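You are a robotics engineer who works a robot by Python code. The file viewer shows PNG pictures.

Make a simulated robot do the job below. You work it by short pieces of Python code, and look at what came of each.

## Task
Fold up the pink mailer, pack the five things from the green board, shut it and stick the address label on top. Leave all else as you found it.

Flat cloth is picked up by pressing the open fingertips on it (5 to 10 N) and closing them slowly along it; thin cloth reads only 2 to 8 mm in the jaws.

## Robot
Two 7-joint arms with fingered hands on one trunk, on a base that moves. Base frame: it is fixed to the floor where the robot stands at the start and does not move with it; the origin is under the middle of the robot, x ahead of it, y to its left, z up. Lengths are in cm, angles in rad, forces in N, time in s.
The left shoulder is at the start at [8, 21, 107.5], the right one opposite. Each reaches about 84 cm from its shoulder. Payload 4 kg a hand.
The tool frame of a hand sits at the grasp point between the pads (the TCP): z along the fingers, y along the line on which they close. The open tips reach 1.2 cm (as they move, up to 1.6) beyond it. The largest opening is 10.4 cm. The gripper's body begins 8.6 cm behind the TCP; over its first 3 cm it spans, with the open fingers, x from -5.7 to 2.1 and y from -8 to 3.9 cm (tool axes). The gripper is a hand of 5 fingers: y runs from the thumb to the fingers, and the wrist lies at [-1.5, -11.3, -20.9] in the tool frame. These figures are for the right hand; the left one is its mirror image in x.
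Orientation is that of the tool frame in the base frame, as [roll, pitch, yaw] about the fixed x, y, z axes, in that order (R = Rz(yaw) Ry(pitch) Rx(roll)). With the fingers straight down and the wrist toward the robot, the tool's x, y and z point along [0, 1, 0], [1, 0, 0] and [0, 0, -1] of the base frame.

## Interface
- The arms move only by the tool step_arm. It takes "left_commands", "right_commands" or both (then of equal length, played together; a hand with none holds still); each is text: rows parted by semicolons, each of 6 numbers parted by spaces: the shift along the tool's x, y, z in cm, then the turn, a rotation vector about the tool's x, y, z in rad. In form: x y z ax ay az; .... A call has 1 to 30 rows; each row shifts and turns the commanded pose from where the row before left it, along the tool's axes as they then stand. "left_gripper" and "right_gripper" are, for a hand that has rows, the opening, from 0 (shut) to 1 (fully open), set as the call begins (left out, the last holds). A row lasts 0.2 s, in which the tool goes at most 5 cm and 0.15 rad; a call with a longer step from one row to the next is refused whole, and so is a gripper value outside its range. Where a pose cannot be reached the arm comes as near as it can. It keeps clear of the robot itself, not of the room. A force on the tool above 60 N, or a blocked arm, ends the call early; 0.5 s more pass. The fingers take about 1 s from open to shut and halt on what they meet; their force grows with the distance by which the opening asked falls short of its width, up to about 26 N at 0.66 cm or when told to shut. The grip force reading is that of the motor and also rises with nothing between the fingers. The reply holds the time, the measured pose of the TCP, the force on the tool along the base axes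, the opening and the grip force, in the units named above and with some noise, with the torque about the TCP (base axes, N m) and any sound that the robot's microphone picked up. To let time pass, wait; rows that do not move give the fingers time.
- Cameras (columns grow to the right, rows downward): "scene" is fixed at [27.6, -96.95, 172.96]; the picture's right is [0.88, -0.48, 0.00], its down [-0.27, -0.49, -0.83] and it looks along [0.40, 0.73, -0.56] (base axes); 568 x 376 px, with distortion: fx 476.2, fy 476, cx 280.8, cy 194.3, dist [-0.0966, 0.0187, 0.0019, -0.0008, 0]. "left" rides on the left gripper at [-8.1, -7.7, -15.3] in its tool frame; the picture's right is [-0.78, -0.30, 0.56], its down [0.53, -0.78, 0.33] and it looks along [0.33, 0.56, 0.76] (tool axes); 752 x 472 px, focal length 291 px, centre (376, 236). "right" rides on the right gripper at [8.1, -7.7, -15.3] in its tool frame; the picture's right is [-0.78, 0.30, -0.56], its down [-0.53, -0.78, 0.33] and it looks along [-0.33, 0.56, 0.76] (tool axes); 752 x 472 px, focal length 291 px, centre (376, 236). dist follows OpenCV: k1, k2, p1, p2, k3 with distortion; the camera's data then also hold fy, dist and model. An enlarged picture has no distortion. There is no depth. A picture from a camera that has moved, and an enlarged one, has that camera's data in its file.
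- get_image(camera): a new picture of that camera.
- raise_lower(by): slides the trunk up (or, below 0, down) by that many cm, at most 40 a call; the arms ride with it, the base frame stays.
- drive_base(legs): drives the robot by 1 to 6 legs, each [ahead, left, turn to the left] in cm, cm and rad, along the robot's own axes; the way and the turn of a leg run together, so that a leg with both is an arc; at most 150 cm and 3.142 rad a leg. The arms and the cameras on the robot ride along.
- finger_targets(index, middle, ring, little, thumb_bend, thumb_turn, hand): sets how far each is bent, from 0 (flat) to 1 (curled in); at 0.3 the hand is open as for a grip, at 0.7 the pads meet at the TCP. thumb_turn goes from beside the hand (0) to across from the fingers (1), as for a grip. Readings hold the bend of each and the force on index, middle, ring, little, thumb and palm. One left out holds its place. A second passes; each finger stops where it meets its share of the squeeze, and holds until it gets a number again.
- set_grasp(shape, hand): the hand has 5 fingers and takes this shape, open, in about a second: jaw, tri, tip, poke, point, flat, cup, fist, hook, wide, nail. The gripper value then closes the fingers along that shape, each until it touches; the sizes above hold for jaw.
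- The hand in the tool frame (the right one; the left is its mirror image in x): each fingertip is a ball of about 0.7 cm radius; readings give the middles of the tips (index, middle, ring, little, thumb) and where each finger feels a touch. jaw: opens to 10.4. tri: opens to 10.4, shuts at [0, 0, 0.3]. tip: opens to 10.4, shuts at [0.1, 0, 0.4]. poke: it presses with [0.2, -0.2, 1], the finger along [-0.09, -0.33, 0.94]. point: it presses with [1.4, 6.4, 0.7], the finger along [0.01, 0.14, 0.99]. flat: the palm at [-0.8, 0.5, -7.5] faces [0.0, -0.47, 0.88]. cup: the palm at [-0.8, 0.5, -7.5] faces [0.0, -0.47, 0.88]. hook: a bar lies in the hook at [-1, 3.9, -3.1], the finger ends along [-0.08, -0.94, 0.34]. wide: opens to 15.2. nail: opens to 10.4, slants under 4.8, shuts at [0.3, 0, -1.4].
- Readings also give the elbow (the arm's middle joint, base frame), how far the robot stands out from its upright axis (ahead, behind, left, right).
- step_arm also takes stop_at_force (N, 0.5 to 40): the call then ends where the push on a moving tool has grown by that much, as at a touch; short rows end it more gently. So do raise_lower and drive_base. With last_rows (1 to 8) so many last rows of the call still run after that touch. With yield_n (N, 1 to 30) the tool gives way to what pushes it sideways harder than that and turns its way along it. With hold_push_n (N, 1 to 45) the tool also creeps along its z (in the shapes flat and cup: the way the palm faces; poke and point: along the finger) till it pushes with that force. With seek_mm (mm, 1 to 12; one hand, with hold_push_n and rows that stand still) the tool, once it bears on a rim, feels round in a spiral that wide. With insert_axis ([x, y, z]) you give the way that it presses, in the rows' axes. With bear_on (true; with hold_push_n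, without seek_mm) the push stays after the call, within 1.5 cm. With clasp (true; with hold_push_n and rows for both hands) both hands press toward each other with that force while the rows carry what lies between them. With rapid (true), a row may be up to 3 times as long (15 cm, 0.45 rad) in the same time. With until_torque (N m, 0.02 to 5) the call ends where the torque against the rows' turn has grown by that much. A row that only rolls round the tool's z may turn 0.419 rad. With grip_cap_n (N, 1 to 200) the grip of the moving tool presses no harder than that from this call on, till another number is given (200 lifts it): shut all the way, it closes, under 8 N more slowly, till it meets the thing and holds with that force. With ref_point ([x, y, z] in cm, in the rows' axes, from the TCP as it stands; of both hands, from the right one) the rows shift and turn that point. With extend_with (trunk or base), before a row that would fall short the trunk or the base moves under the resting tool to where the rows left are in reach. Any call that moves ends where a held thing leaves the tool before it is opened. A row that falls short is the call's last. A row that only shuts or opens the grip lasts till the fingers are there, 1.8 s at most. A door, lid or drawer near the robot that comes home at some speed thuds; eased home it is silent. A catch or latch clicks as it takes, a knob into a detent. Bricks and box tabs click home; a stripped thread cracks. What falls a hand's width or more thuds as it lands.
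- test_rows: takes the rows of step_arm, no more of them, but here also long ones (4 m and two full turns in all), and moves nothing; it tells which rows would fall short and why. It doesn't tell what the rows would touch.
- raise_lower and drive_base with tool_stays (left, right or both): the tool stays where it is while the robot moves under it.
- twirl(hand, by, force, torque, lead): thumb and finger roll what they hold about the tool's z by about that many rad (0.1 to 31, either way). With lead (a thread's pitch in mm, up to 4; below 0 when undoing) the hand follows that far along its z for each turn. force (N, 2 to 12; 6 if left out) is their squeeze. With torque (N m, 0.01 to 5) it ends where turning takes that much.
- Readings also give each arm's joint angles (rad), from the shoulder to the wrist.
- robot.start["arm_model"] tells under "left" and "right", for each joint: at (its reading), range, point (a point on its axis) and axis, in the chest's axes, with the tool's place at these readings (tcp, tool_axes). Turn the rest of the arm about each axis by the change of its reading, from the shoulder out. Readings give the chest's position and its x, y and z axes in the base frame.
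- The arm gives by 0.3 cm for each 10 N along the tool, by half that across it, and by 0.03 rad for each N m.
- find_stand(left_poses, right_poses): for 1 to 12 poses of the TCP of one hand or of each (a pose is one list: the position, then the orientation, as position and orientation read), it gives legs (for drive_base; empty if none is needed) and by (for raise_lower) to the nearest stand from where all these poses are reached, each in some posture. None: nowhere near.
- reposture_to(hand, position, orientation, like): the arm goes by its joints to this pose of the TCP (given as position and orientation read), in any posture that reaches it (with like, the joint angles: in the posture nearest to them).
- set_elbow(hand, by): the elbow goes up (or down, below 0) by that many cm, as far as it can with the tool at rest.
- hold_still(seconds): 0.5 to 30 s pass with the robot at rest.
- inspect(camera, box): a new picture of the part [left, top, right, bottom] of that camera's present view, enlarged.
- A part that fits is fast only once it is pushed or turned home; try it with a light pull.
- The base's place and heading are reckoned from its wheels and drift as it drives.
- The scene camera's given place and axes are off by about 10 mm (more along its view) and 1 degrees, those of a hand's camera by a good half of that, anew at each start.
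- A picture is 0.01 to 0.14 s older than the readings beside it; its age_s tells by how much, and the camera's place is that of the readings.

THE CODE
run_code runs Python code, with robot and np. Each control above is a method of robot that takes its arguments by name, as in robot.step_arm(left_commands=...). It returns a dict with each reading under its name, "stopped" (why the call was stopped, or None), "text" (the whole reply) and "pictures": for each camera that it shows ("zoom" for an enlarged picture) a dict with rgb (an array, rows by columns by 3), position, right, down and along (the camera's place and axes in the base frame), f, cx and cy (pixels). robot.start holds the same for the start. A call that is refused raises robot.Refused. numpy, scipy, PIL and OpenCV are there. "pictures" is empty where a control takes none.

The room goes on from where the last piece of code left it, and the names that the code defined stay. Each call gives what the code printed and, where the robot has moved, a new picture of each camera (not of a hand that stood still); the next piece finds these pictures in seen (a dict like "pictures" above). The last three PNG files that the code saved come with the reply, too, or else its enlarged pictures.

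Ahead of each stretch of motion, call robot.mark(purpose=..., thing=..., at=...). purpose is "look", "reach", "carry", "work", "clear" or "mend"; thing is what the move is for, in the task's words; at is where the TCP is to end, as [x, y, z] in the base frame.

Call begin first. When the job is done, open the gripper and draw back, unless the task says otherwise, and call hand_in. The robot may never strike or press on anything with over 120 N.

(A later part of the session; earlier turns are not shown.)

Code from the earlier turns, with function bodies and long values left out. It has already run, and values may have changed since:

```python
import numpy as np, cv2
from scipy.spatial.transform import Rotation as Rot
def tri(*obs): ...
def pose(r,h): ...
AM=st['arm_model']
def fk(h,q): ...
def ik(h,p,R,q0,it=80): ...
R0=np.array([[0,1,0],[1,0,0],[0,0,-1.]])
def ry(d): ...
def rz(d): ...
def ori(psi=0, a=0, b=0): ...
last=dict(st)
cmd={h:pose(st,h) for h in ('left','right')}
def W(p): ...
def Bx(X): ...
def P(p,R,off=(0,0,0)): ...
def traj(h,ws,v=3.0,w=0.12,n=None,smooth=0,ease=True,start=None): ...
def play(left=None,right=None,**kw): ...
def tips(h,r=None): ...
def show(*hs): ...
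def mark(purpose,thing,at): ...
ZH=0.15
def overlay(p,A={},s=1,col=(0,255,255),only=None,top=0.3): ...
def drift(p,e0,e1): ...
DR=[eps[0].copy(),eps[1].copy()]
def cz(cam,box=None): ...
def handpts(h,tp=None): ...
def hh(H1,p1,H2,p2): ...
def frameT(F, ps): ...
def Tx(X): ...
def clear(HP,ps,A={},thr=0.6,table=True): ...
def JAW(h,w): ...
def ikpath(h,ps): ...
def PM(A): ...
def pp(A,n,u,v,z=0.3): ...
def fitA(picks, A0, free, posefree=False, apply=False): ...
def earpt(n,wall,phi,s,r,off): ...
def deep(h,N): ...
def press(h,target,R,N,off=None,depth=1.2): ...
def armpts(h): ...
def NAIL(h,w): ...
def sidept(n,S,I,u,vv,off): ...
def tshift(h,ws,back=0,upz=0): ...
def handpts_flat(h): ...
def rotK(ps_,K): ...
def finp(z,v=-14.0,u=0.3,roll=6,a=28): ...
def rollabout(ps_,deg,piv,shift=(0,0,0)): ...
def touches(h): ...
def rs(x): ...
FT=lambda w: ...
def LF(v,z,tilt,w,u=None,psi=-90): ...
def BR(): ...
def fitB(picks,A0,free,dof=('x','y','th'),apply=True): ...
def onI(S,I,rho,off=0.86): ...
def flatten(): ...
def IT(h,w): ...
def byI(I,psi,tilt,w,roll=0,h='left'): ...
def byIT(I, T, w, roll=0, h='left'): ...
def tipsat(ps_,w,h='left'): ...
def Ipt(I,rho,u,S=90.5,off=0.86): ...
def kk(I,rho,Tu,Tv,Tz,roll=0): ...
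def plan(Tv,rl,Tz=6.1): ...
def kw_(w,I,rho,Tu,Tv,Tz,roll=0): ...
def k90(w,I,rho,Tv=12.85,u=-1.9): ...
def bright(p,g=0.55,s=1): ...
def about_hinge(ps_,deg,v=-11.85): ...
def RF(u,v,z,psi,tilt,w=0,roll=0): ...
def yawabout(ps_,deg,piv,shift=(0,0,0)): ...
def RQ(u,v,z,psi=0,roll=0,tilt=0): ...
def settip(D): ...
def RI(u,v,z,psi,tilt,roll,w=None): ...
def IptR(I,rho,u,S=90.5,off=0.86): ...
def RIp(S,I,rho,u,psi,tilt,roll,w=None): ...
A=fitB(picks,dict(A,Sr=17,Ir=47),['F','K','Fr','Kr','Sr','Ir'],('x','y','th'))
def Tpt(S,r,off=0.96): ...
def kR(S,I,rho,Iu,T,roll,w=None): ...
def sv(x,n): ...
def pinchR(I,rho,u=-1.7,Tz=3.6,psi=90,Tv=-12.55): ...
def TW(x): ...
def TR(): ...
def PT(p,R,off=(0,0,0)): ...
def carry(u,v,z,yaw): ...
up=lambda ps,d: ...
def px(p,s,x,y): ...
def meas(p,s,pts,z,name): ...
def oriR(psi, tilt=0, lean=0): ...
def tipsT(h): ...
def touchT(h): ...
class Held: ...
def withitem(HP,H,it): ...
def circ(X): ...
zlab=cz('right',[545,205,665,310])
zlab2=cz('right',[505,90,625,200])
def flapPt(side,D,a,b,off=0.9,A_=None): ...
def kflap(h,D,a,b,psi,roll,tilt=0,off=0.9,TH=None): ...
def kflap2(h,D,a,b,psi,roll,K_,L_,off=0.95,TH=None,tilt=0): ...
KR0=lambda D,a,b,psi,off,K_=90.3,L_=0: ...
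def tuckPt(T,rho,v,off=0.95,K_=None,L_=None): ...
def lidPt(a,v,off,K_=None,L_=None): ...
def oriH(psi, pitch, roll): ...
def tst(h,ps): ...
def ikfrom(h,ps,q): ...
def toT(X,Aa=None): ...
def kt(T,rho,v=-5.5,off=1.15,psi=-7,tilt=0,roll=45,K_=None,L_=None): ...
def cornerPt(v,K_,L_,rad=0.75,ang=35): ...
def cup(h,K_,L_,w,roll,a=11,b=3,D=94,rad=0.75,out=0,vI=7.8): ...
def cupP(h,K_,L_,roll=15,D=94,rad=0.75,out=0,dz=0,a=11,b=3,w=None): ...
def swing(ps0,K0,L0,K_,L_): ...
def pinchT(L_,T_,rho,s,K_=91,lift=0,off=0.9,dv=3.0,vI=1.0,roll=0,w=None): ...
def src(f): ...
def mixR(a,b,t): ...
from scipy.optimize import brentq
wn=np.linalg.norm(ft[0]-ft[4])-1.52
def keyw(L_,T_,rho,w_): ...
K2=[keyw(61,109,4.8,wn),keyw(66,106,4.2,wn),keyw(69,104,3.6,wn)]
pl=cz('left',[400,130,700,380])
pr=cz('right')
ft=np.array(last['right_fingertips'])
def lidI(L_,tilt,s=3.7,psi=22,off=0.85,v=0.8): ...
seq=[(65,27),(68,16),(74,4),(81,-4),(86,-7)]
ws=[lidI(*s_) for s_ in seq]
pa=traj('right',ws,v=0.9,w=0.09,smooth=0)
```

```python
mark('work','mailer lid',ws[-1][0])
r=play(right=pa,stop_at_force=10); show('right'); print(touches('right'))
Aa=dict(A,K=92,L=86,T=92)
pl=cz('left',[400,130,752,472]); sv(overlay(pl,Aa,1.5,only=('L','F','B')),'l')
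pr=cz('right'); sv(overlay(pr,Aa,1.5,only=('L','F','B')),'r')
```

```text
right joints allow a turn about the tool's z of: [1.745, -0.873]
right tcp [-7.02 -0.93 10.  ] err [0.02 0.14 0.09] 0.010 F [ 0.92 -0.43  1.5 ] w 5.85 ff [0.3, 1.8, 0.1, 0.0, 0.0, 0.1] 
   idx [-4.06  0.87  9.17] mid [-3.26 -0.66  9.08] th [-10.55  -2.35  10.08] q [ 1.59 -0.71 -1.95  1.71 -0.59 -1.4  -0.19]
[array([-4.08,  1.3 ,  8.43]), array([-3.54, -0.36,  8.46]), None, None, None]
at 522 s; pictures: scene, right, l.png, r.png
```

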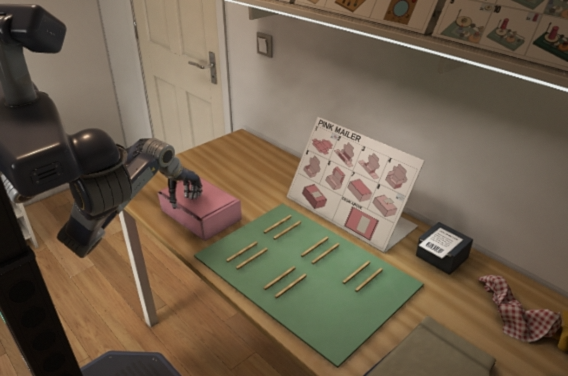

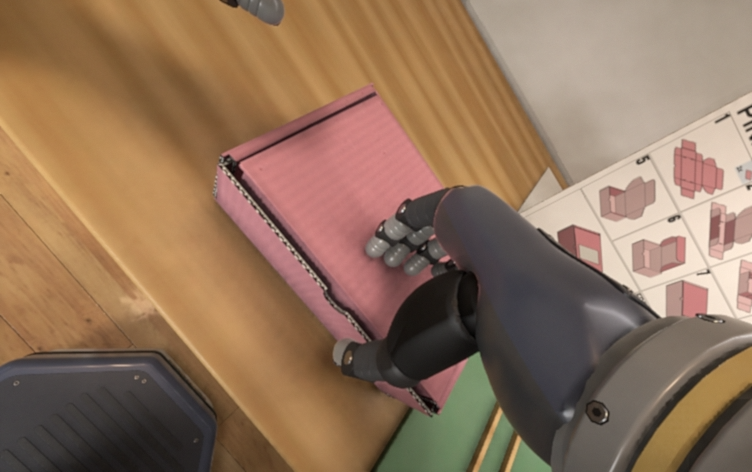

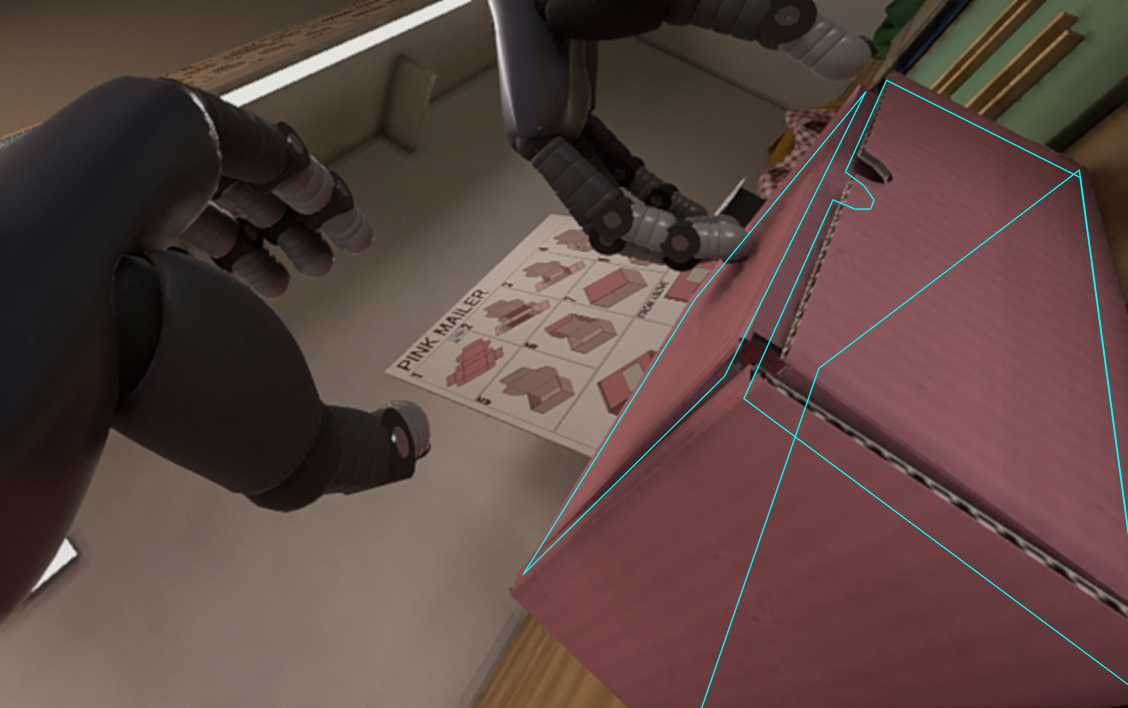

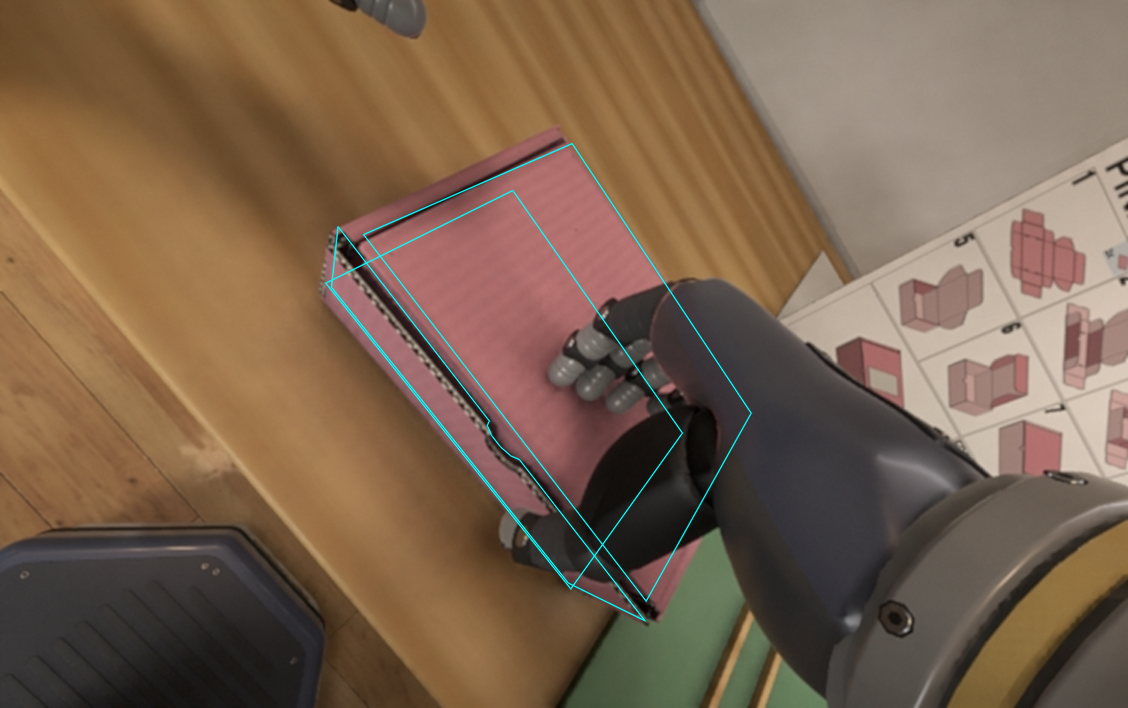

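```python
q=(cmd['right'][0]+[0,0,-1.3],cmd['right'][1]); mark('work','mailer lid',q[0])
r=play(right=traj('right',[q],v=0.25,ease=False),stop_at_force=5); show('right'); print(touches('right'))
pl=cz('left',[400,130,752,472]); sv(pl['rgb'],'l')
```

```text
STOP: stopped in row 6 (right hand): the force on the tool changed by as much as was asked; the commanded pose now lies on the row's line, as far along as the tool got
right joints allow a turn about the tool's z of: [1.745, -0.873]|stopped in row 6 (right hand): the force on the tool changed by as much as was asked; the commanded pose now lies on the row's line, as far along as the tool got
right tcp [-7.14 -0.85  9.2 ] err [0. 0. 0.] 0.000 F [-0.8   0.92  0.5 ] w 6.03 ff [0.5, 0.5, 0.0, 0.0, 0.0, 0.0] 
   idx [-4.02  1.02  8.35] mid [-3.38 -0.57  8.29] th [-10.66  -2.28   9.28] q [ 1.58 -0.68 -1.95  1.7  -0.58 -1.39 -0.17]
[array([-3.89,  1.54,  7.59]), array([-3.56, -0.54,  7.65]), None, None, None]
at 524 s; pictures: scene, right, l.png
```

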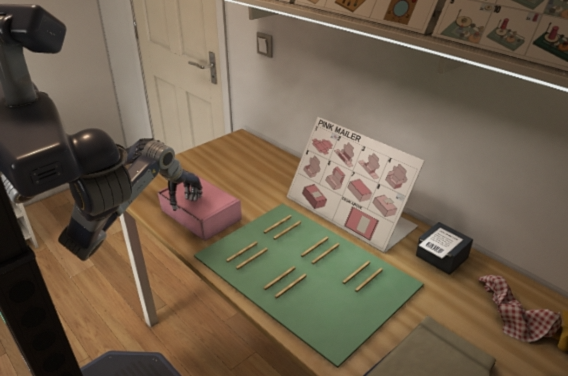

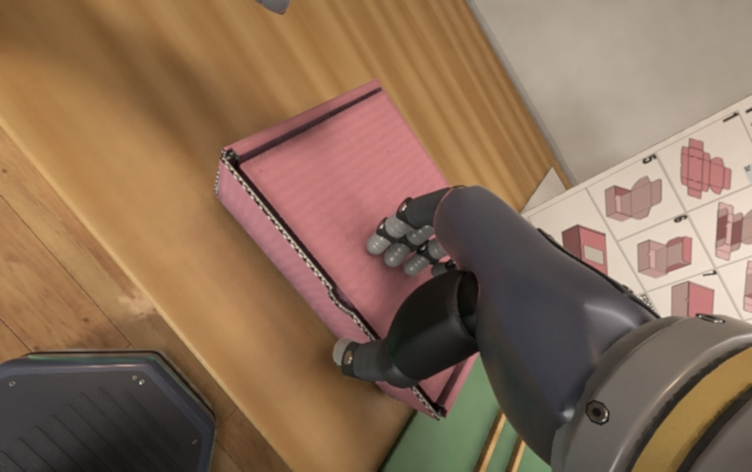

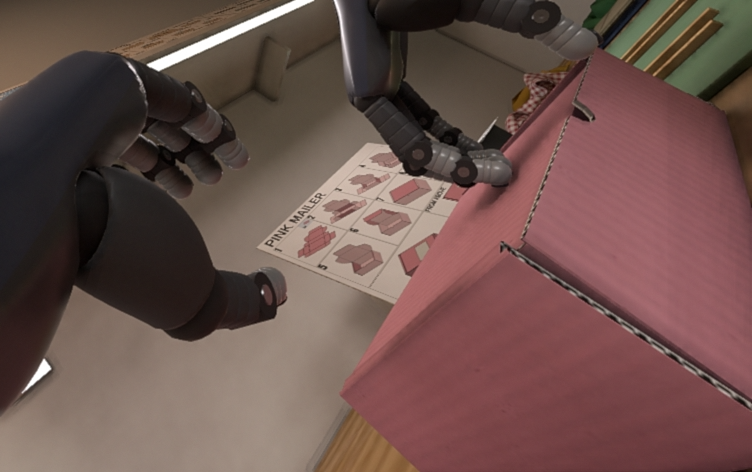

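```python
zs=cz('scene',[405,210,485,280]); sv(cv2.resize(zs['rgb'],None,fx=2,fy=2,interpolation=cv2.INTER_CUBIC),'s')
sv(cv2.resize(bright(zlab,0.8,1) if False else zlab['rgb'],None,fx=1.3,fy=1.3,interpolation=cv2.INTER_CUBIC),'a')
sv(cv2.resize(zlab2['rgb'],None,fx=1.5,fy=1.5,interpolation=cv2.INTER_CUBIC),'b')
print(Tx(zlab['position']),Tx(zlab2['position']),Tx(zs['position']))
```

```text
[-14.54 -73.19  20.93] [-15.17 -40.58  20.15] [ -70.86 -127.91   95.09]
at 524 s; pictures: s.png, a.png, b.png
```

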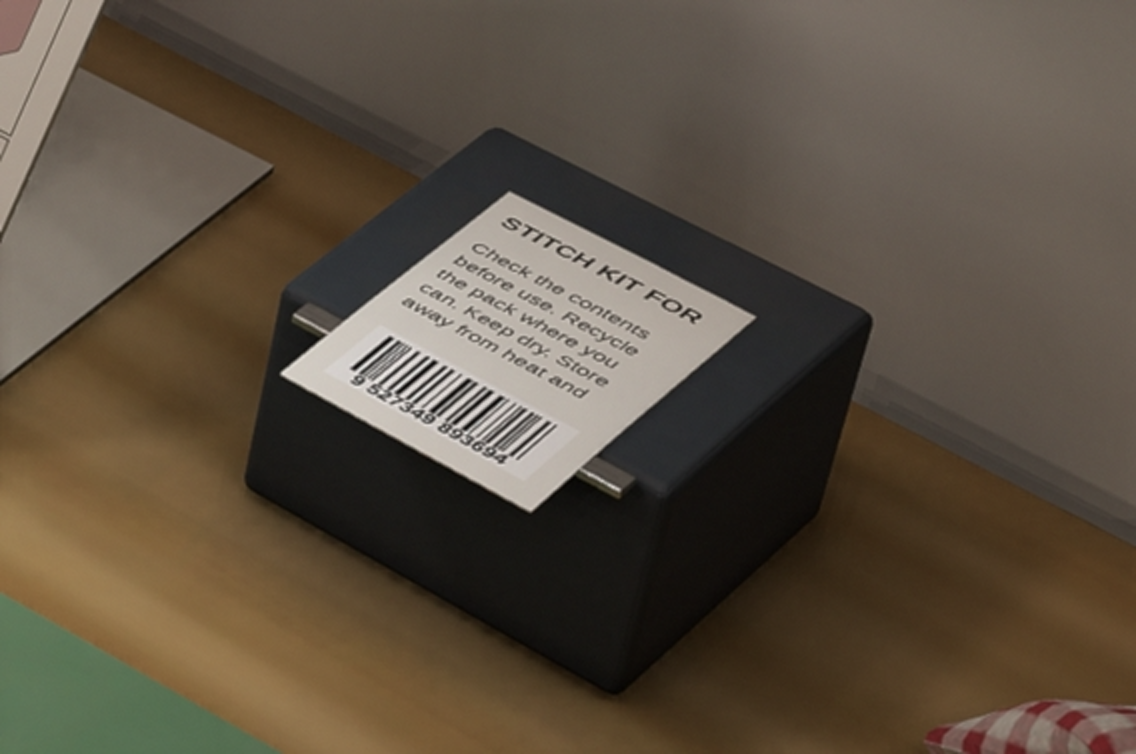

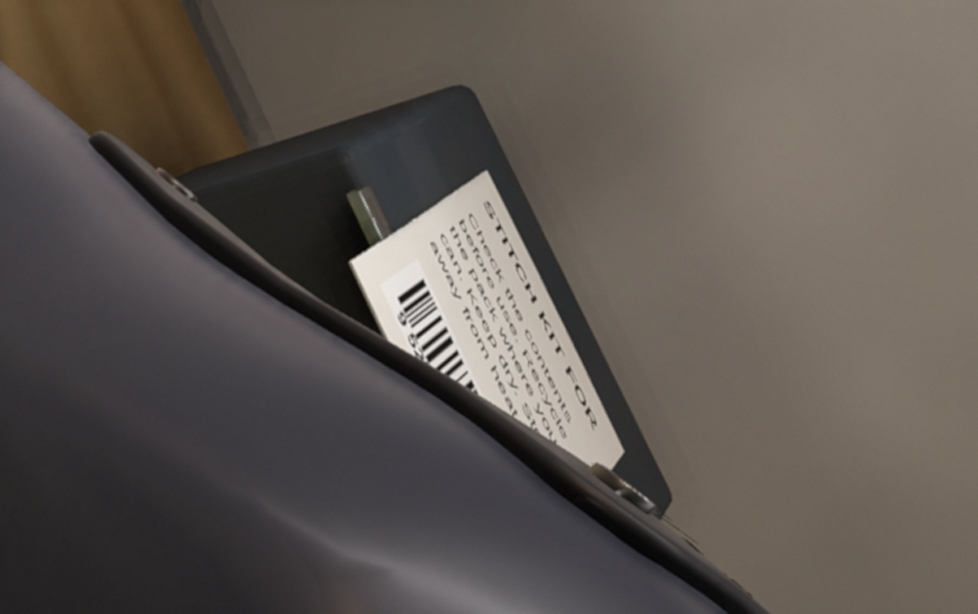

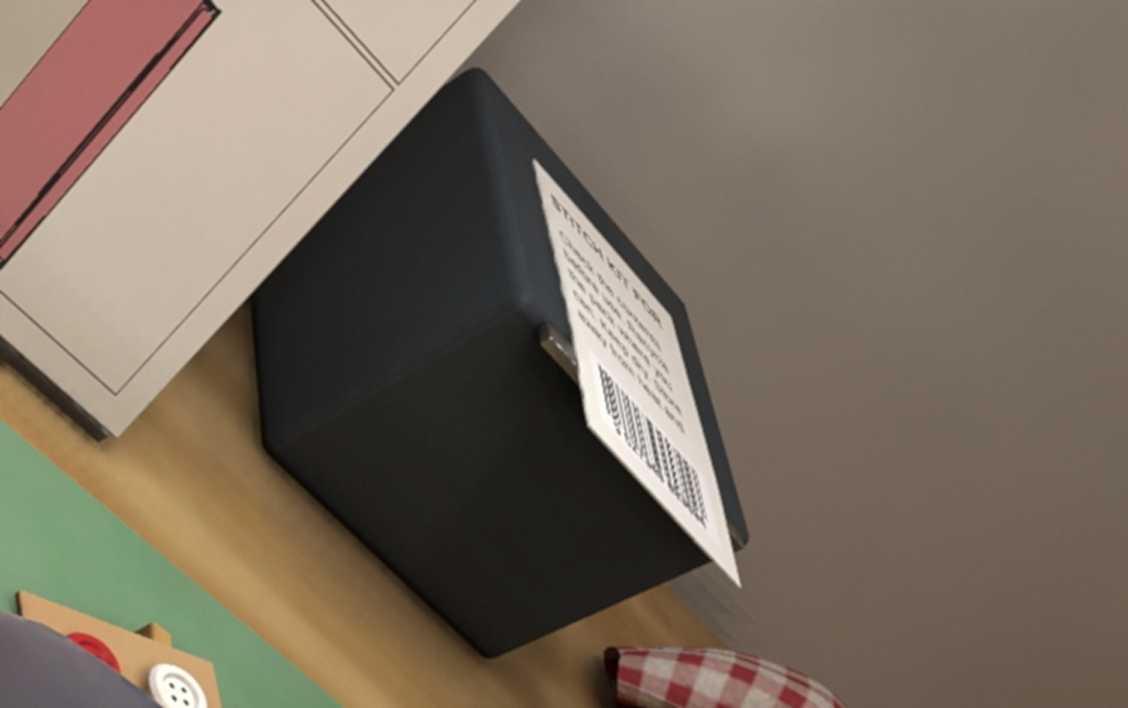

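```python
S_=lambda x,y:px(zs,2,x,y); A_=lambda x,y:px(zlab,1.3,x,y); B_=lambda x,y:px(zlab2,1.5,x,y)
obs={'BL':[S_(509,191),A_(487,171),B_(535,160)],'FL':[S_(280,374),A_(349,261),B_(588,427)],'FR':[S_(531,512),B_(740,587)],'BR':[S_(756,317),A_(624,451)],
'barL':[S_(293,318),A_(356,192),B_(543,335)],'botFL':[S_(247,487),B_(266,448)],'botFR':[S_(617,692),B_(490,657)],'topBL':[S_(497,127),A_(467,87),B_(476,68)],'topBR':[S_(870,315),A_(671,500),B_(684,300)]}
for k,o in obs.items():
    X,e=tri(*o); print(k,Tx(X),e, Tx(tri(*o[1:])[0]) if len(o)==3 else '')
print(Tx(W([0,0,0])), last['robot x'] if 'robot x' in last else [k for k in last])
print(Tx(np.array(last['chest position'])), Tx(pose(last,'right')[0]),Tx(pose(last,'left')[0]))
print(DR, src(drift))
```

```text
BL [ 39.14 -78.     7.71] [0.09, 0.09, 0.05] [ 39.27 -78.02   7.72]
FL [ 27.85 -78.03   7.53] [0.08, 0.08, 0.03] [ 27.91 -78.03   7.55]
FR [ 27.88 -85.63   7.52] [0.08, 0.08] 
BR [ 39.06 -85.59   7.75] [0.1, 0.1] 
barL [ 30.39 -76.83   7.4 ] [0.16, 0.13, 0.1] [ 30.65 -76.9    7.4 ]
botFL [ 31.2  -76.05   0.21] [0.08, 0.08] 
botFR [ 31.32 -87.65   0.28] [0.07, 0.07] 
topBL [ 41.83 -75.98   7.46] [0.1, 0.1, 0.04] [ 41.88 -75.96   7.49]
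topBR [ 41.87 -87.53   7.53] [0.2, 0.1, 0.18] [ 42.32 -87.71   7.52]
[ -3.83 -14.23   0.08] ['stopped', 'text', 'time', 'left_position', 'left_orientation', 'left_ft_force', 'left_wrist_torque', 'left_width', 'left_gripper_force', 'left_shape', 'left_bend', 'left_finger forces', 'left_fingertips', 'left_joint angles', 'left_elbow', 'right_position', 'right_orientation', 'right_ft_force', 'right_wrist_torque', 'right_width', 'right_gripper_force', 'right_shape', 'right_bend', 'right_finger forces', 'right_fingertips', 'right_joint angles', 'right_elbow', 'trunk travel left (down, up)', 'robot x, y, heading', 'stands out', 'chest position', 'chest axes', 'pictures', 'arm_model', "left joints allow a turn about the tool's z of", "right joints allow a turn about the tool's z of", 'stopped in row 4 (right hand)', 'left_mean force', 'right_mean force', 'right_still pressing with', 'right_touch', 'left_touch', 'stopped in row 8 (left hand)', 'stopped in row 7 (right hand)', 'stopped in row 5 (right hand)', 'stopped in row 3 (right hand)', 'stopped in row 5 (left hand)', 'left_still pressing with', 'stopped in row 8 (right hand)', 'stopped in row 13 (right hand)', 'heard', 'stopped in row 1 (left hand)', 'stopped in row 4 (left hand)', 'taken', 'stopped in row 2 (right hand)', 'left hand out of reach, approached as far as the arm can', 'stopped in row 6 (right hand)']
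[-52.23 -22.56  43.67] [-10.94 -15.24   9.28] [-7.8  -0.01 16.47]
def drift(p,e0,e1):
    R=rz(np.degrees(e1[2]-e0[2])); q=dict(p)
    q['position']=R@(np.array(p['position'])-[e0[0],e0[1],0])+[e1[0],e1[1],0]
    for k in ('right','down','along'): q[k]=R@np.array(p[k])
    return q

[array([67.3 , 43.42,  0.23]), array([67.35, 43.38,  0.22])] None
at 524 s; pictures: none, as the robot has not moved
```

```python
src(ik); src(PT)
am=robot.start['arm_model']['right']; print(type(am), am.keys() if isinstance(am,dict) else '')
for j in am['joints'] if 'joints' in am else []: print(j)
print(last['trunk travel left (down, up)'],last['stands out'],Tx(np.array(last['right_elbow'])),Tx(np.array(last['left_elbow'])))
for nm,R_ in (('flip',oriH(0,0,180)),('flip-20',oriH(-20,0,180)),('flip+20',oriH(20,0,180)),('t65',oriH(0,25,0))):
    q=PT([29,-81.8,7.6],R_)
    r=robot.find_stand(right_poses=[list(q[0])+list(Rot.from_matrix(q[1]).as_euler('xyz'))]); print(nm,r['text'][:300] if r else None)
```

```text
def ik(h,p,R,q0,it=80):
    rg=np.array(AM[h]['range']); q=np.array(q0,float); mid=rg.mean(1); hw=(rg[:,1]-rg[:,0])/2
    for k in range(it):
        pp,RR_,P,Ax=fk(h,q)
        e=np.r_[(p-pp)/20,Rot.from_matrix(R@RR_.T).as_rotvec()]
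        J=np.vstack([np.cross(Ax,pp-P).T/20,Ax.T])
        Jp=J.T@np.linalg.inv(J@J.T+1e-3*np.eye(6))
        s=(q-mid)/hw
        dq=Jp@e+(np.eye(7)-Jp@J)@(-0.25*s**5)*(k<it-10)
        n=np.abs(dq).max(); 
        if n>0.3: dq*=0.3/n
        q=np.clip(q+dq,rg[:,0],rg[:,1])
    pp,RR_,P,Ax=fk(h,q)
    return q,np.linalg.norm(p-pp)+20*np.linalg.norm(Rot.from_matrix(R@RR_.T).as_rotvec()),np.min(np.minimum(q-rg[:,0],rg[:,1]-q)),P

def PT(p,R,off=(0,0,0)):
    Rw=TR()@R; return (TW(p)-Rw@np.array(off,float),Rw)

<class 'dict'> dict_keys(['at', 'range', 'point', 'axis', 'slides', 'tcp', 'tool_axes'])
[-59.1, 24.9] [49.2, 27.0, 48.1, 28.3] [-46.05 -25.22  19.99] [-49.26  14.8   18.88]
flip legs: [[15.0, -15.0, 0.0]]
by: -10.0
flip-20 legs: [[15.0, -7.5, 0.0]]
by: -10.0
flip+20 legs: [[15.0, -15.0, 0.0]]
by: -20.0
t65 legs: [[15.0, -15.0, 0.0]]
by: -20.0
at 524 s; pictures: scene
```

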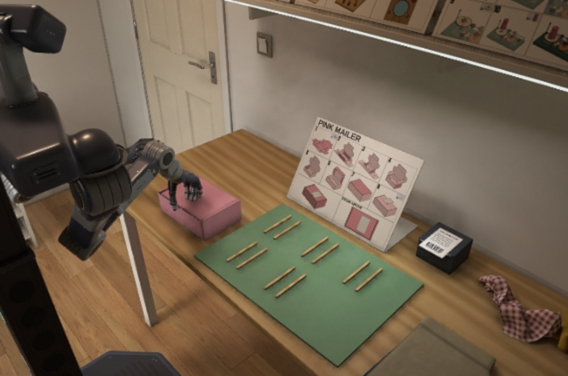

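```python
print(np.array(AM['right']['range']).T)
C=np.array(last['chest axes']).T; c=np.array(last['chest position'])
_,_,Pp,_=fk('right',last['right_joint angles']); print(np.array([Tx(c+C@x) for x in Pp]))
rng=np.random.default_rng(0); rg=np.array(AM['right']['range'])
def best(h,ps,dv=0,du=0,dz=0,dth=0,N=10,q0=None):
    c2=c+TR()@[du,dv,dz]; C2=rz(dth)@C; out=[]
    rg=np.array(AM[h]['range'])
    for i in range(N):
        q,e,mg,Pp=ik(h,C2.T@(ps[0]-c2),C2.T@ps[1],q0 if (q0 is not None and i==0) else rg[:,0]+(0.2+0.6*rng.random(7))*(rg[:,1]-rg[:,0]),60)
        if e<0.2: out.append((round(float(mg),2),q,Tx(c2+C2@Pp[3])))
    return sorted(out,key=lambda x:-x[0])
for nm,R_ in (('flip',oriH(0,0,180)),('flip-15',oriH(-15,0,180)),('t65',oriH(0,25,0)),('t65-15',oriH(-15,25,0))):
    for dv,dz in ((-15,-15),(-25,-10),(-25,-20),(-35,-10)):
        o=best('right',PT([29,-81.8,7.6],R_),dv,0,dz,N=6); print(nm,dv,dz,o[:1])
```

```text
[[-1.87 -1.15 -2.57  0.03 -2.86 -2.01 -3.  ]
 [ 1.87  2.16  2.57  2.57  2.86  2.01  3.  ]]
[[-44.04 -43.62  50.68]
 [-44.03 -43.61  43.68]
 [-44.06 -37.93  36.71]
 [-45.99 -25.24  19.96]
 [-37.41 -24.56  24.66]
 [-18.67 -20.28  31.5 ]
 [-15.39 -18.87  25.48]]
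flip -15 -15 [(0.45, array([ 0.22,  1.25,  0.93,  0.48, -0.23, -0.83,  2.3 ]), array([-16.17, -62.54,  18.11]))]
flip -25 -10 [(0.63, array([ 0.58,  1.26, -1.5 ,  0.67, -2.03,  0.46,  0.25]), array([-21.01, -85.58,  24.42]))]
flip -25 -20 [(0.64, array([-0.14,  1.33,  1.22,  0.81, -0.55, -0.91,  2.36]), array([-15.73, -62.21,  15.83]))]
flip -35 -10 [(0.73, array([-0.35,  1.31,  1.65,  0.76, -0.76, -0.55,  2.27]), array([-17.65, -66.43,  26.  ]))]
flip-15 -15 -15 [(0.53, array([ 0.03,  1.43,  1.7 ,  0.56,  2.05,  0.54, -0.65]), array([-14.29, -57.04,  24.67]))]
flip-15 -25 -10 [(0.62, array([ 0.46,  1.19, -1.28,  0.65,  0.51, -0.65, -2.36]), array([-19.85, -82.14,  22.02]))]
flip-15 -25 -20 [(0.68, array([ 0.54,  1.49, -1.6 ,  0.79,  0.88, -0.75, -2.29]), array([-19.03, -85.11,  21.18]))]
flip-15 -35 -10 [(0.64, array([-0.38,  1.18,  1.24,  0.67,  2.02,  0.53,  0.05]), array([-19.48, -66.23,  21.55]))]
t65 -15 -15 [(0.11, array([ 0.5 ,  1.11, -0.19,  0.15, -0.56,  0.69,  0.71]), array([-21.14, -70.94,  13.6 ]))]
t65 -25 -10 [(0.32, array([ 0.36,  0.91, -0.27,  0.36, -0.23,  0.58,  0.43]), array([-23.11, -76.67,  13.66]))]
t65 -25 -20 [(0.72, array([ 0.66,  1.05, -1.11,  0.75,  0.95,  0.31, -0.06]), array([-24.7 , -85.38,   7.91]))]
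t65 -35 -10 [(0.52, array([ 0.17,  0.79, -0.17,  0.55, -0.01,  0.45,  0.13]), array([-24.37, -81.86,  11.18]))]
t65-15 -15 -15 [(0.41, array([ 0.58,  1.03, -0.97,  0.45,  1.  ,  0.47, -0.18]), array([-23.51, -73.32,  12.37]))]
t65-15 -25 -10 [(0.43, array([ 0.12,  0.84,  0.28,  0.47, -0.14,  0.48, -0.07]), array([-22.91, -70.1 ,  12.34]))]
t65-15 -25 -20 [(0.79, array([ 0.08,  0.83,  0.25,  0.82, -0.09,  0.14, -0.1 ]), array([-23.12, -69.44,   2.1 ]))]
t65-15 -35 -10 [(0.5, array([-0.01,  0.8 ,  0.01,  0.53,  0.58,  0.53, -0.58]), array([-23.94, -77.95,  11.33]))]
at 524 s; pictures: none, as the robot has not moved
```

```python
cmd['right']=pose(last,'right'); q=(cmd['right'][0]+BR()@[0,-2,7.0],cmd['right'][1]); mark('clear','mailer lid',q[0])
r=play(right=traj('right',[up(cmd['right'],1.5),q],v=2.0,smooth=1)); show('right')
pl=cz('left',[400,130,752,472]); sv(pl['rgb'],'l')
ps=cz('scene',[150,160,250,245]); sv(cv2.resize(ps['rgb'],None,fx=1.6,fy=1.6,interpolation=cv2.INTER_CUBIC),'s')
```

```text
right joints allow a turn about the tool's z of: [1.745, -0.698]
right tcp [-7.22 -2.72 16.03] err [-0.08  0.12 -0.17] 0.003 F [0.73 0.03 0.3 ] w 6.01 ff [0.0, 0.0, 0.1, 0.0, 0.1, 0.0] 
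   idx [-4.1  -0.86 15.17] mid [-3.46 -2.45 15.11] th [-10.74  -4.15  16.12] q [ 1.66 -0.82 -2.03  1.82 -0.68 -1.57 -0.3 ]
at 525 s; pictures: scene, right, l.png, s.png
```

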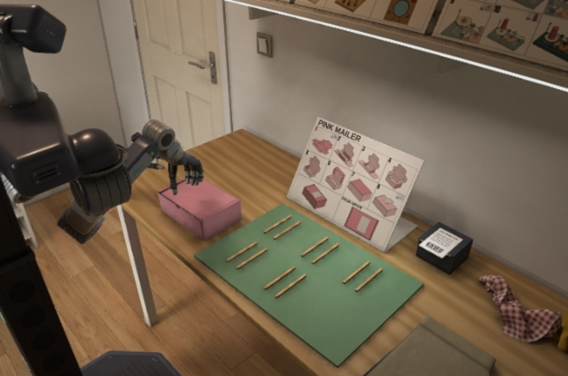

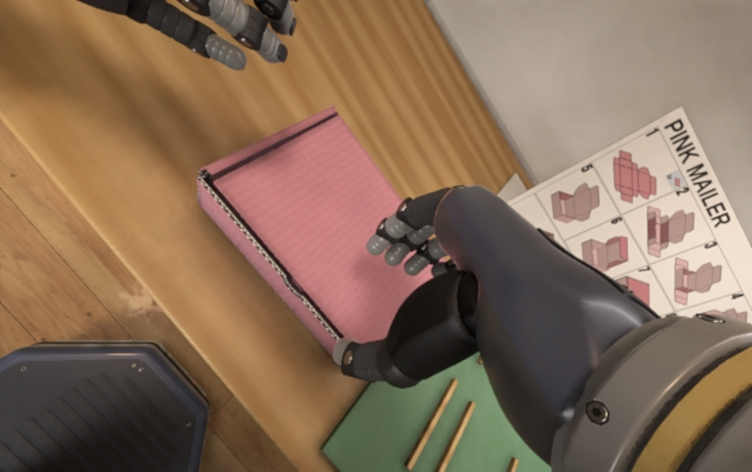

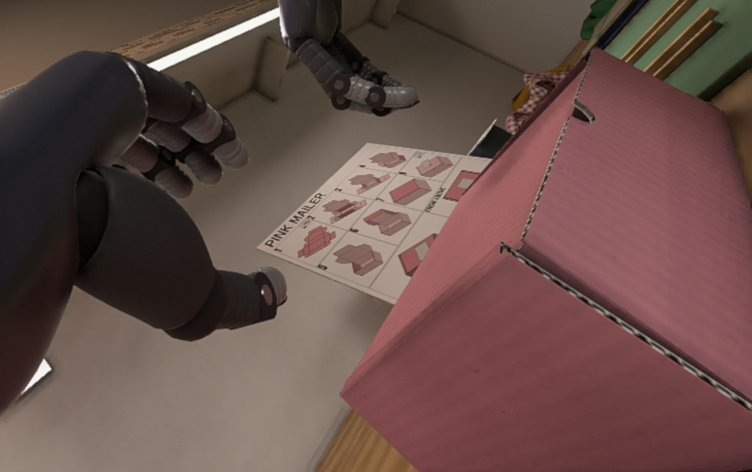

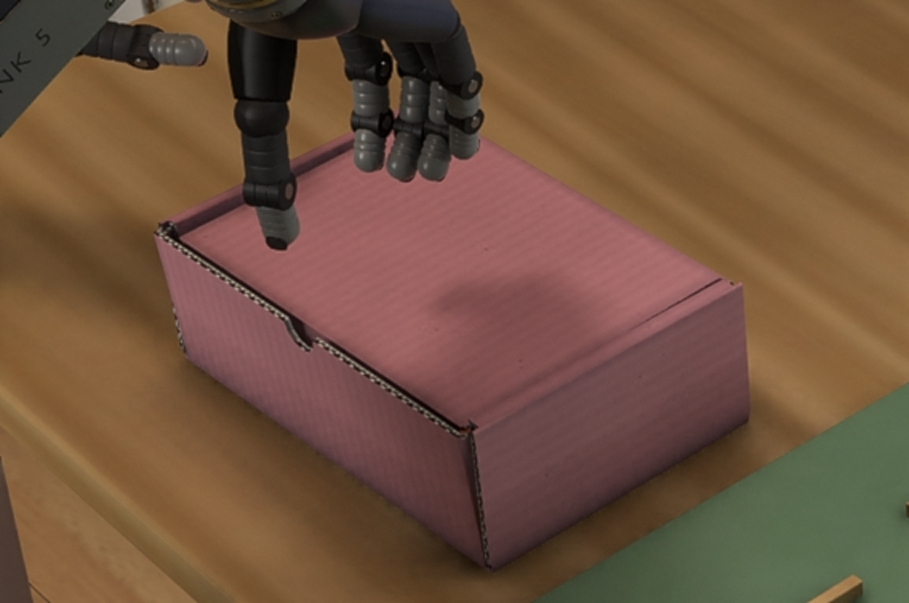

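```python
a=cz('scene',[325,170,415,240]); sv(cv2.resize(a['rgb'],None,fx=2,fy=2,interpolation=cv2.INTER_CUBIC),'s')
b=cz('right',[540,120,752,330]); sv(cv2.resize(b['rgb'],None,fx=1.5,fy=1.5,interpolation=cv2.INTER_CUBIC),'r')
```

```text
at 525 s; pictures: s.png, r.png
```

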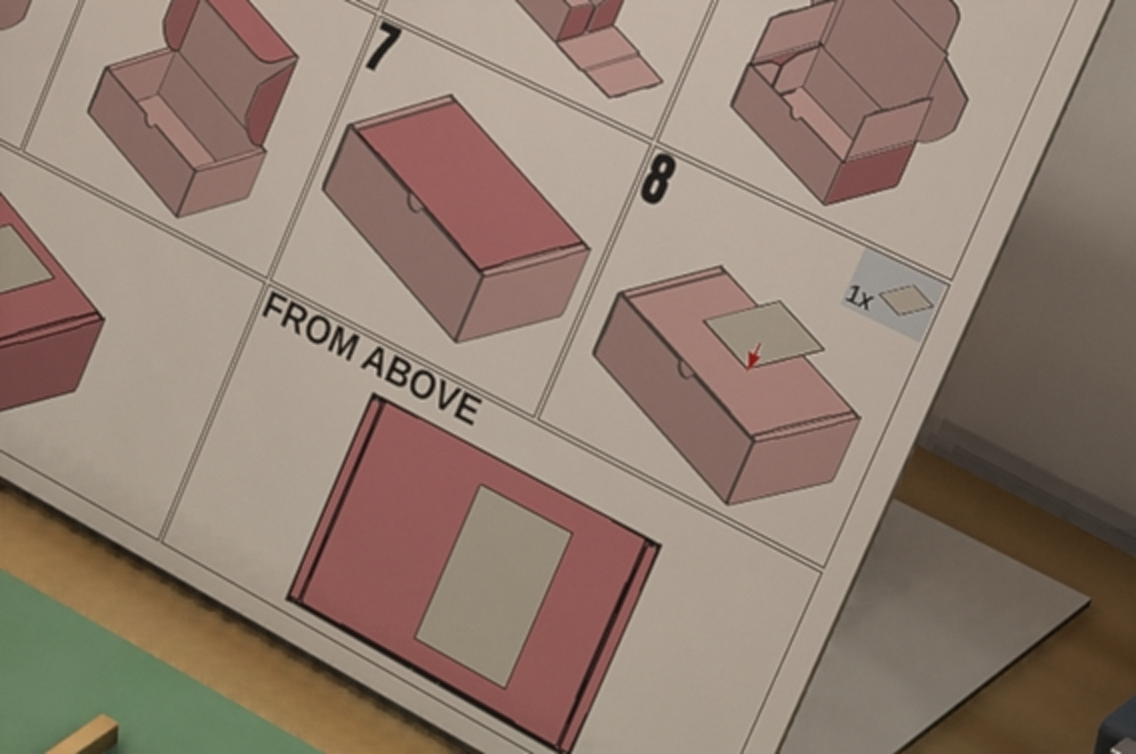

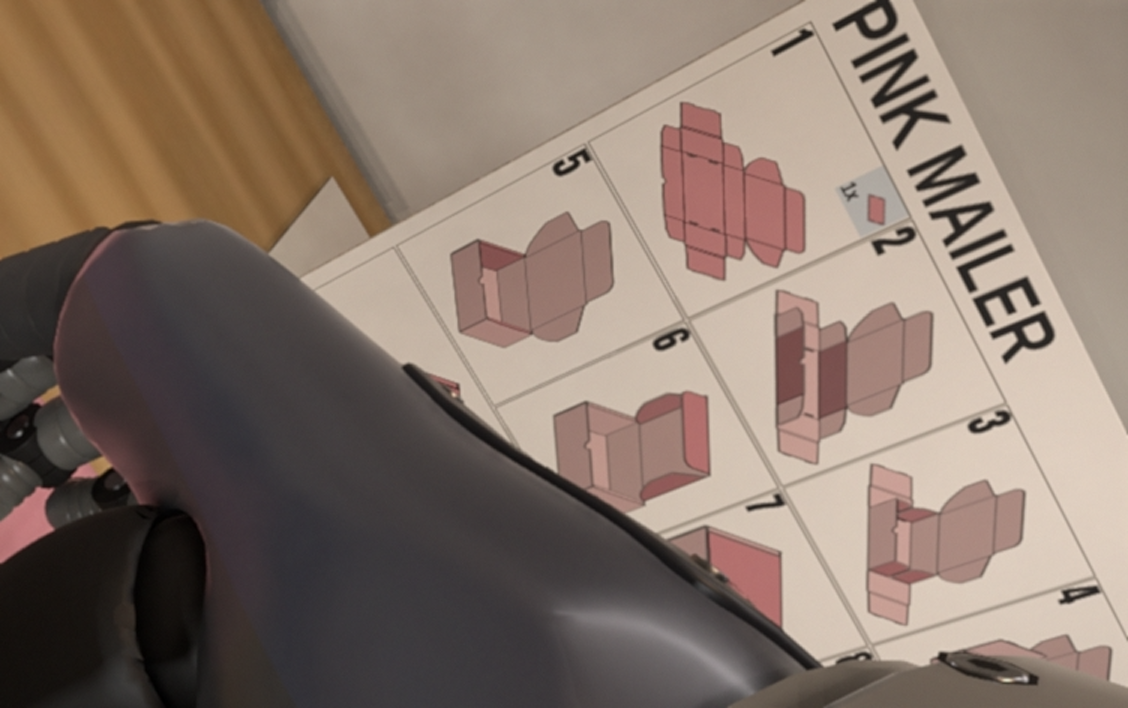

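```python
Hh=cv2.getPerspectiveTransform(np.float32([(373,393),(661,545),(568,755),(287,598)]),np.float32([(7.8,12),(7.8,-12),(-7.8,-12),(-7.8,12)]))
Lc=cv2.perspectiveTransform(np.float32([[(482,485),(573,533),(505,689),(415,637)]]),Hh)[0]; print(Lc,Lc.mean(0))
# pre-pick pose as seen from the present stand (base will go 28 right, trunk 10 down)
DV,DZ=-28,-10
cmd['right']=pose(last,'right')
pre=PT([12,-81.8-DV,13-DZ],oriH(0,10,180)); 
C=np.array(last['chest axes']).T; c=np.array(last['chest position'])
for o in best('right',pre,N=14): print(o)
R_now=TR().T@cmd['right'][1]
for sg in (1,-1):
    mids=[PT([-4,-30,22],oriH(10,65,sg*60)),PT([4,-44,24],oriH(5,30,sg*125)),pre]
    pa=traj('right',mids,v=4,w=0.145,smooth=2); print(sg,len(pa),tst('right',pa[:30])); ikpath('right',pa)
```

```text
[[ 5.71  1.71]
 [ 5.73 -5.85]
 [-5.93 -5.85]
 [-5.8   1.83]] [-0.07 -2.04]
(0.8, array([-0.57,  1.35,  1.57,  1.6 , -0.68, -1.21,  2.  ]), array([-20.75, -25.76,  37.18]))
(0.79, array([-0.57,  1.34,  1.56,  1.6 , -0.67, -1.22,  2.01]), array([-20.82, -25.81,  36.79]))
(0.78, array([-0.57,  1.33,  1.55,  1.6 , -0.67, -1.23,  2.02]), array([-20.91, -25.88,  36.36]))
(0.75, array([-0.57,  1.41,  1.63,  1.6 , -0.72, -1.17,  1.95]), array([-20.43, -25.62,  38.98]))
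(0.75, array([-0.57,  1.41,  1.63,  1.6 , -0.72, -1.17,  1.95]), array([-20.41, -25.61,  39.14]))
(0.67, array([ 1.05,  1.5 , -1.71,  1.6 ,  0.97, -0.84, -2.33]), array([-30.38, -70.33,  41.73]))
(0.65, array([ 1.06,  1.41, -1.63,  1.6 , -2.22,  0.91,  0.75]), array([-30.75, -70.2 ,  39.12]))
(0.65, array([-0.53,  1.08,  1.29,  1.6 , -0.48, -1.36,  2.24]), array([-22.63, -28.39,  29.07]))
(0.62, array([-0.5 ,  1.02,  1.21,  1.6 , -0.43, -1.39,  2.3 ]), array([-23.15, -29.46,  27.34]))
(0.61, array([-0.49,  1.  ,  1.19,  1.6 , -0.41, -1.4 ,  2.32]), array([-23.33, -29.86,  26.78]))
(0.53, array([-0.55,  1.55,  1.77,  1.6 ,  2.33,  1.07, -1.31]), array([-19.77, -25.89,  43.57]))
(0.52, array([-0.55,  1.53,  1.75,  1.6 ,  2.34,  1.09, -1.29]), array([-19.85, -25.79,  42.94]))
(0.5, array([-0.56,  1.5 ,  1.72,  1.6 ,  2.36,  1.11, -1.26]), array([-19.99, -25.68,  41.92]))
1 24 right hand would fall short: row 6, 7, 8, 9, 10, 11, 12, 13, 14, 16, 17, 18, 19 (row 6: joint 1, 2 at its end (1 is at the shoulder); short by 1.9 cm and 0.122 rad; another posture of the arm reaches the last pose; with extend_with the robot looks for a place 
right 0.2 0.2 0.2 0.1 0.0 X X X X X X X X X X X X X X X X X X X [ 1.87 -0.63 -2.2   2.06 -0.28 -1.9  -3.  ]
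-1 28 right hand would fall short: row 18, 19, 20, 21, 22, 23, 24, 25, 26, 27, 28 (row 18: joint 1, 2 at its end (1 is at the shoulder); short by 0.6 cm and 0.035 rad; another posture of the arm reaches the last pose; with extend_with the robot looks for a place fro
right 0.2 0.2 0.3 0.3 0.3 0.3 0.3 0.3 0.3 0.3 0.3 0.3 0.2 0.2 0.1 0.1 0.0 X X X X X X X X X X X [ 1.87 -1.15 -1.62  1.96 -0.48 -1.51  1.93]
at 525 s; pictures: scene
```

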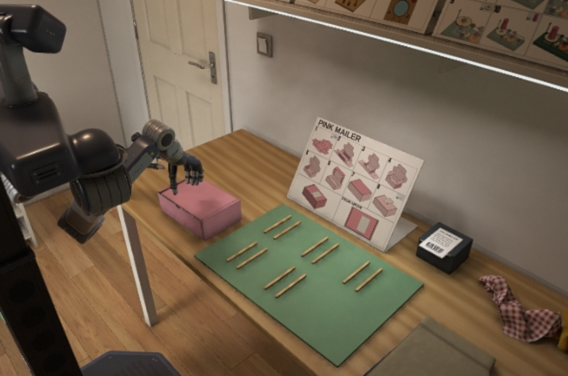

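```python
fam={'out1':[1.05,1.5,-1.71,1.6,0.97,-0.84,-2.33],'out2':[1.06,1.41,-1.63,1.6,-2.22,0.91,0.75],'in':[-0.57,1.34,1.56,1.6,-0.67,-1.22,2.01]}
pick=PT([28.8,-81.8,7.6],oriH(0,2,180)); plc=P([-4.7,-2.05,12.5],oriH(0,27,180))
def sol(ps,q0,dv=0,du=0,dz=0,h='right'):
    c2=c+TR()@[du,dv,dz]; q,e,mg,Pp=ik(h,C.T@(ps[0]-c2),C.T@ps[1],q0,80); return q,round(float(e),2),round(float(mg),2),Tx(c2+C@Pp[3])
for n,q0 in fam.items():
    print(n,'pick',sol(pick,q0,DV,0,DZ))
    for dv,du in ((0,0),(8,0),(8,-5)): print('   place',dv,du,sol(plc,q0,dv,du,DZ))
pre=PT([6,-81.8-DV,16-DZ],oriH(0,15,180))
qn=np.array(last['right_joint angles'])
for n,q0 in fam.items():
    q1=sol(pre,q0)[0]; print(n,q1,np.abs(q1-qn).max(),np.abs(q1-qn).sum())
    for t in np.linspace(0,1,9):
        p_,R_,Pp,_=fk('right',qn+(q1-qn)*t); print('    ',Tx(c+C@p_),'elb',Tx(c+C@Pp[3]),'wr',Tx(c+C@Pp[6]))
```

```text
out1 pick (array([ 0.54,  1.37, -1.76,  0.71,  1.2 , -0.44, -2.67]), 0.0, 0.33, array([-19.55, -88.09,  27.96]))
   place 0 0 (array([-0.04,  1.63, -1.68,  1.72,  1.17, -1.55, -1.36]), 0.0, 0.46, array([-14.05, -43.97,  35.72]))
   place 8 0 (array([ 0.25,  1.64, -1.68,  1.96,  1.14, -1.52, -1.4 ]), 0.0, 0.49, array([-15.34, -44.28,  35.92]))
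   place 8 -5 (array([ 0.27,  1.6 , -1.65,  1.81,  1.12, -1.48, -1.57]), 0.0, 0.53, array([-20.54, -45.13,  34.57]))
out2 pick (array([ 0.55,  1.32, -1.65,  0.71, -2.02,  0.48,  0.44]), 0.0, 0.68, array([-19.93, -88.09,  26.52]))
   place 0 0 (array([-0.04,  1.69, -1.73,  1.72, -1.93,  1.49,  1.8 ]), 0.0, 0.48, array([-14.22, -43.75,  37.45]))
   place 8 0 (array([ 0.24,  1.68, -1.71,  1.96, -1.97,  1.48,  1.77]), 0.0, 0.48, array([-15.43, -44.07,  37.34]))
   place 8 -5 (array([ 0.27,  1.66, -1.7 ,  1.81, -1.97,  1.42,  1.6 ]), 0.0, 0.51, array([-20.59, -44.9 ,  36.56]))
in pick (array([-0.18,  1.3 ,  1.59,  0.71, -0.71, -0.66,  2.21]), 0.0, 0.68, array([-16.13, -63.82,  25.69]))
   place 0 0 (array([-1.76,  1.52,  1.58,  1.73, -1.53, -1.12,  3.  ]), 4.07, 0.0, array([-52.12, -14.72,  32.03]))
   place 8 0 (array([-1.71,  1.59,  1.64,  1.96, -1.43, -1.06,  2.85]), 0.0, 0.15, array([-50.65,  -6.31,  34.33]))
   place 8 -5 (array([-1.53,  1.55,  1.61,  1.81, -1.41, -1.1 ,  2.83]), 0.0, 0.18, array([-50.48,  -5.61,  33.29]))
out1 [ 1.18  1.57 -1.62  1.81  1.11 -1.02 -2.36] 2.393360506027949 7.689657836367539
     [-11.08 -17.31  16.37] elb [-44.3  -22.13  22.65] wr [-15.42 -20.82  32.4 ]
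     [-12.2  -21.54   8.64] elb [-45.7  -29.25  17.32] wr [-16.37 -23.15  25.02]
     [-12.38 -27.84   3.02] elb [-46.18 -37.68  14.28] wr [-16.89 -27.69  19.38]
     [-11.32 -35.3    0.08] elb [-45.61 -46.6   13.8 ] wr [-16.64 -33.67  16.12]
     [ -8.93 -42.82   0.15] elb [-44.02 -55.16  15.92] wr [-15.47 -40.12  15.58]
     [ -5.43 -49.3    3.24] elb [-41.64 -62.54  20.44] wr [-13.51 -46.02  17.81]
     [ -1.3  -53.74   9.03] elb [-38.85 -68.08  26.98] wr [-11.08 -50.44  22.51]
     [  2.78 -55.38  16.91] elb [-36.13 -71.29  34.97] wr [ -8.7  -52.67  29.12]
     [  6.  -53.8  26. ] elb [-33.99 -71.95  43.72] wr [ -6.97 -52.3   36.86]
out2 [ 1.18  1.5  -1.56  1.81 -2.07  1.08  0.75] 2.6513363640165175 8.384268009419879
     [-11.08 -17.31  16.37] elb [-44.3  -22.13  22.65] wr [-15.42 -20.82  32.4 ]
     [ -5.39 -27.95  12.28] elb [-45.7  -29.01  17.46] wr [-14.42 -25.44  26.43]
     [ -0.16 -36.6   14.65] elb [-46.22 -37.13  14.4 ] wr [-13.42 -30.72  23.47]
     [  3.68 -40.05  20.26] elb [-45.71 -45.77  13.74] wr [-12.43 -35.35  22.83]
     [  5.4  -38.74  24.59] elb [-44.21 -54.14  15.51] wr [-11.54 -39.02  23.42]
     [  5.29 -36.44  24.9 ] elb [-41.91 -61.48  19.59] wr [-10.65 -42.27  24.6 ]
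     [  4.69 -37.6   22.29] elb [-39.16 -67.16  25.62] wr [ -9.56 -45.74  26.63]
     [  4.94 -44.1   21.1 ] elb [-36.38 -70.71  33.13] wr [ -8.2  -49.4   30.44]
     [  6.  -53.8  26. ] elb [-34.06 -71.89  41.49] wr [ -6.97 -52.3   36.86]
in [-0.63  1.53  1.59  1.81 -0.9  -1.32  1.9 ] 3.6182427967789677 10.95082252131745
     [-11.08 -17.31  16.37] elb [-44.3  -22.13  22.65] wr [-15.42 -20.82  32.4 ]
     [-17.77 -29.65   2.44] elb [-49.21 -29.24  17.79] wr [-18.54 -28.47  19.36]
     [-18.3  -47.17  -0.8 ] elb [-49.38 -37.59  14.71] wr [-18.62 -40.95  14.99]
     [-12.96 -62.5    6.26] elb [-44.79 -44.61  13.64] wr [-15.24 -52.43  19.74]
     [ -6.44 -71.46  19.2 ] elb [-36.77 -48.05  14.84] wr [-11.69 -59.4   29.93]
     [ -2.57 -74.78  31.31] elb [-27.82 -46.62  18.54] wr [-10.62 -62.48  39.8 ]
     [ -0.59 -74.46  36.74] elb [-20.9  -40.62  24.72] wr [-10.92 -63.45  44.51]
     [  2.55 -68.99  33.75] elb [-18.46 -32.03  32.95] wr [ -9.67 -61.27  42.65]
     [  6.  -53.8  26. ] elb [-21.33 -23.97  42.4 ] wr [ -6.97 -52.3   36.86]
at 525 s; pictures: none, as the robot has not moved
```

```python
qpre=sol(pre,fam['out2'])[0]
def fkw(h,q):
    p_,R_,_,_=fk(h,q); return (c+C@p_,C@R_)
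m1=fkw('right',qn+(qpre-qn)*0.25); m1=(TW([-2,-35,22]),m1[1])
pr_=traj('right',[m1],v=3.5,w=0.12); print(len(pr_),tst('right',pr_)); ikpath('right',pr_)
cmd['left']=pose(last,'left')
Rpin=ori(-85,20,0)
pin=P([3.5,-2.05,9.0],Rpin); ql=np.array(last['left_joint angles'])
print('pin',sol(pin,ql,0,0,DZ,'left'))
stb=P([2.0,12,19-DZ],Rpin)
pl_=traj('left',[stb],v=3.5,w=0.12); print(len(pl_),tst('left',pl_)); ikpath('left',pl_)
print(hh(handpts('left',JAW('left',0)),pin,handpts('right',JAW('right',0)),plc),clear(handpts('right',JAW('right',0)),plc,dict(A,K=91,L=90,T=90),2))
```

```text
9 every row is in reach
right 0.2 0.2 0.2 0.3 0.3 0.4 0.4 0.4 0.4 [ 1.45 -0.68 -1.72  1.97 -1.14 -0.79 -0.44]
pin (array([ 0.73,  1.3 , -1.54,  1.31, -0.95,  0.99,  1.95]), 0.0, 0.87, array([-24.99,  19.46,  25.56]))
10 every row is in reach
left 0.2 0.3 0.3 0.4 0.5 0.6 0.7 0.7 0.7 0.7 [ 1.01  1.5  -1.43  1.28 -0.74  1.34  1.87]
(5.2, np.str_('idx'), np.str_('thtip')) {}
at 525 s; pictures: scene
```

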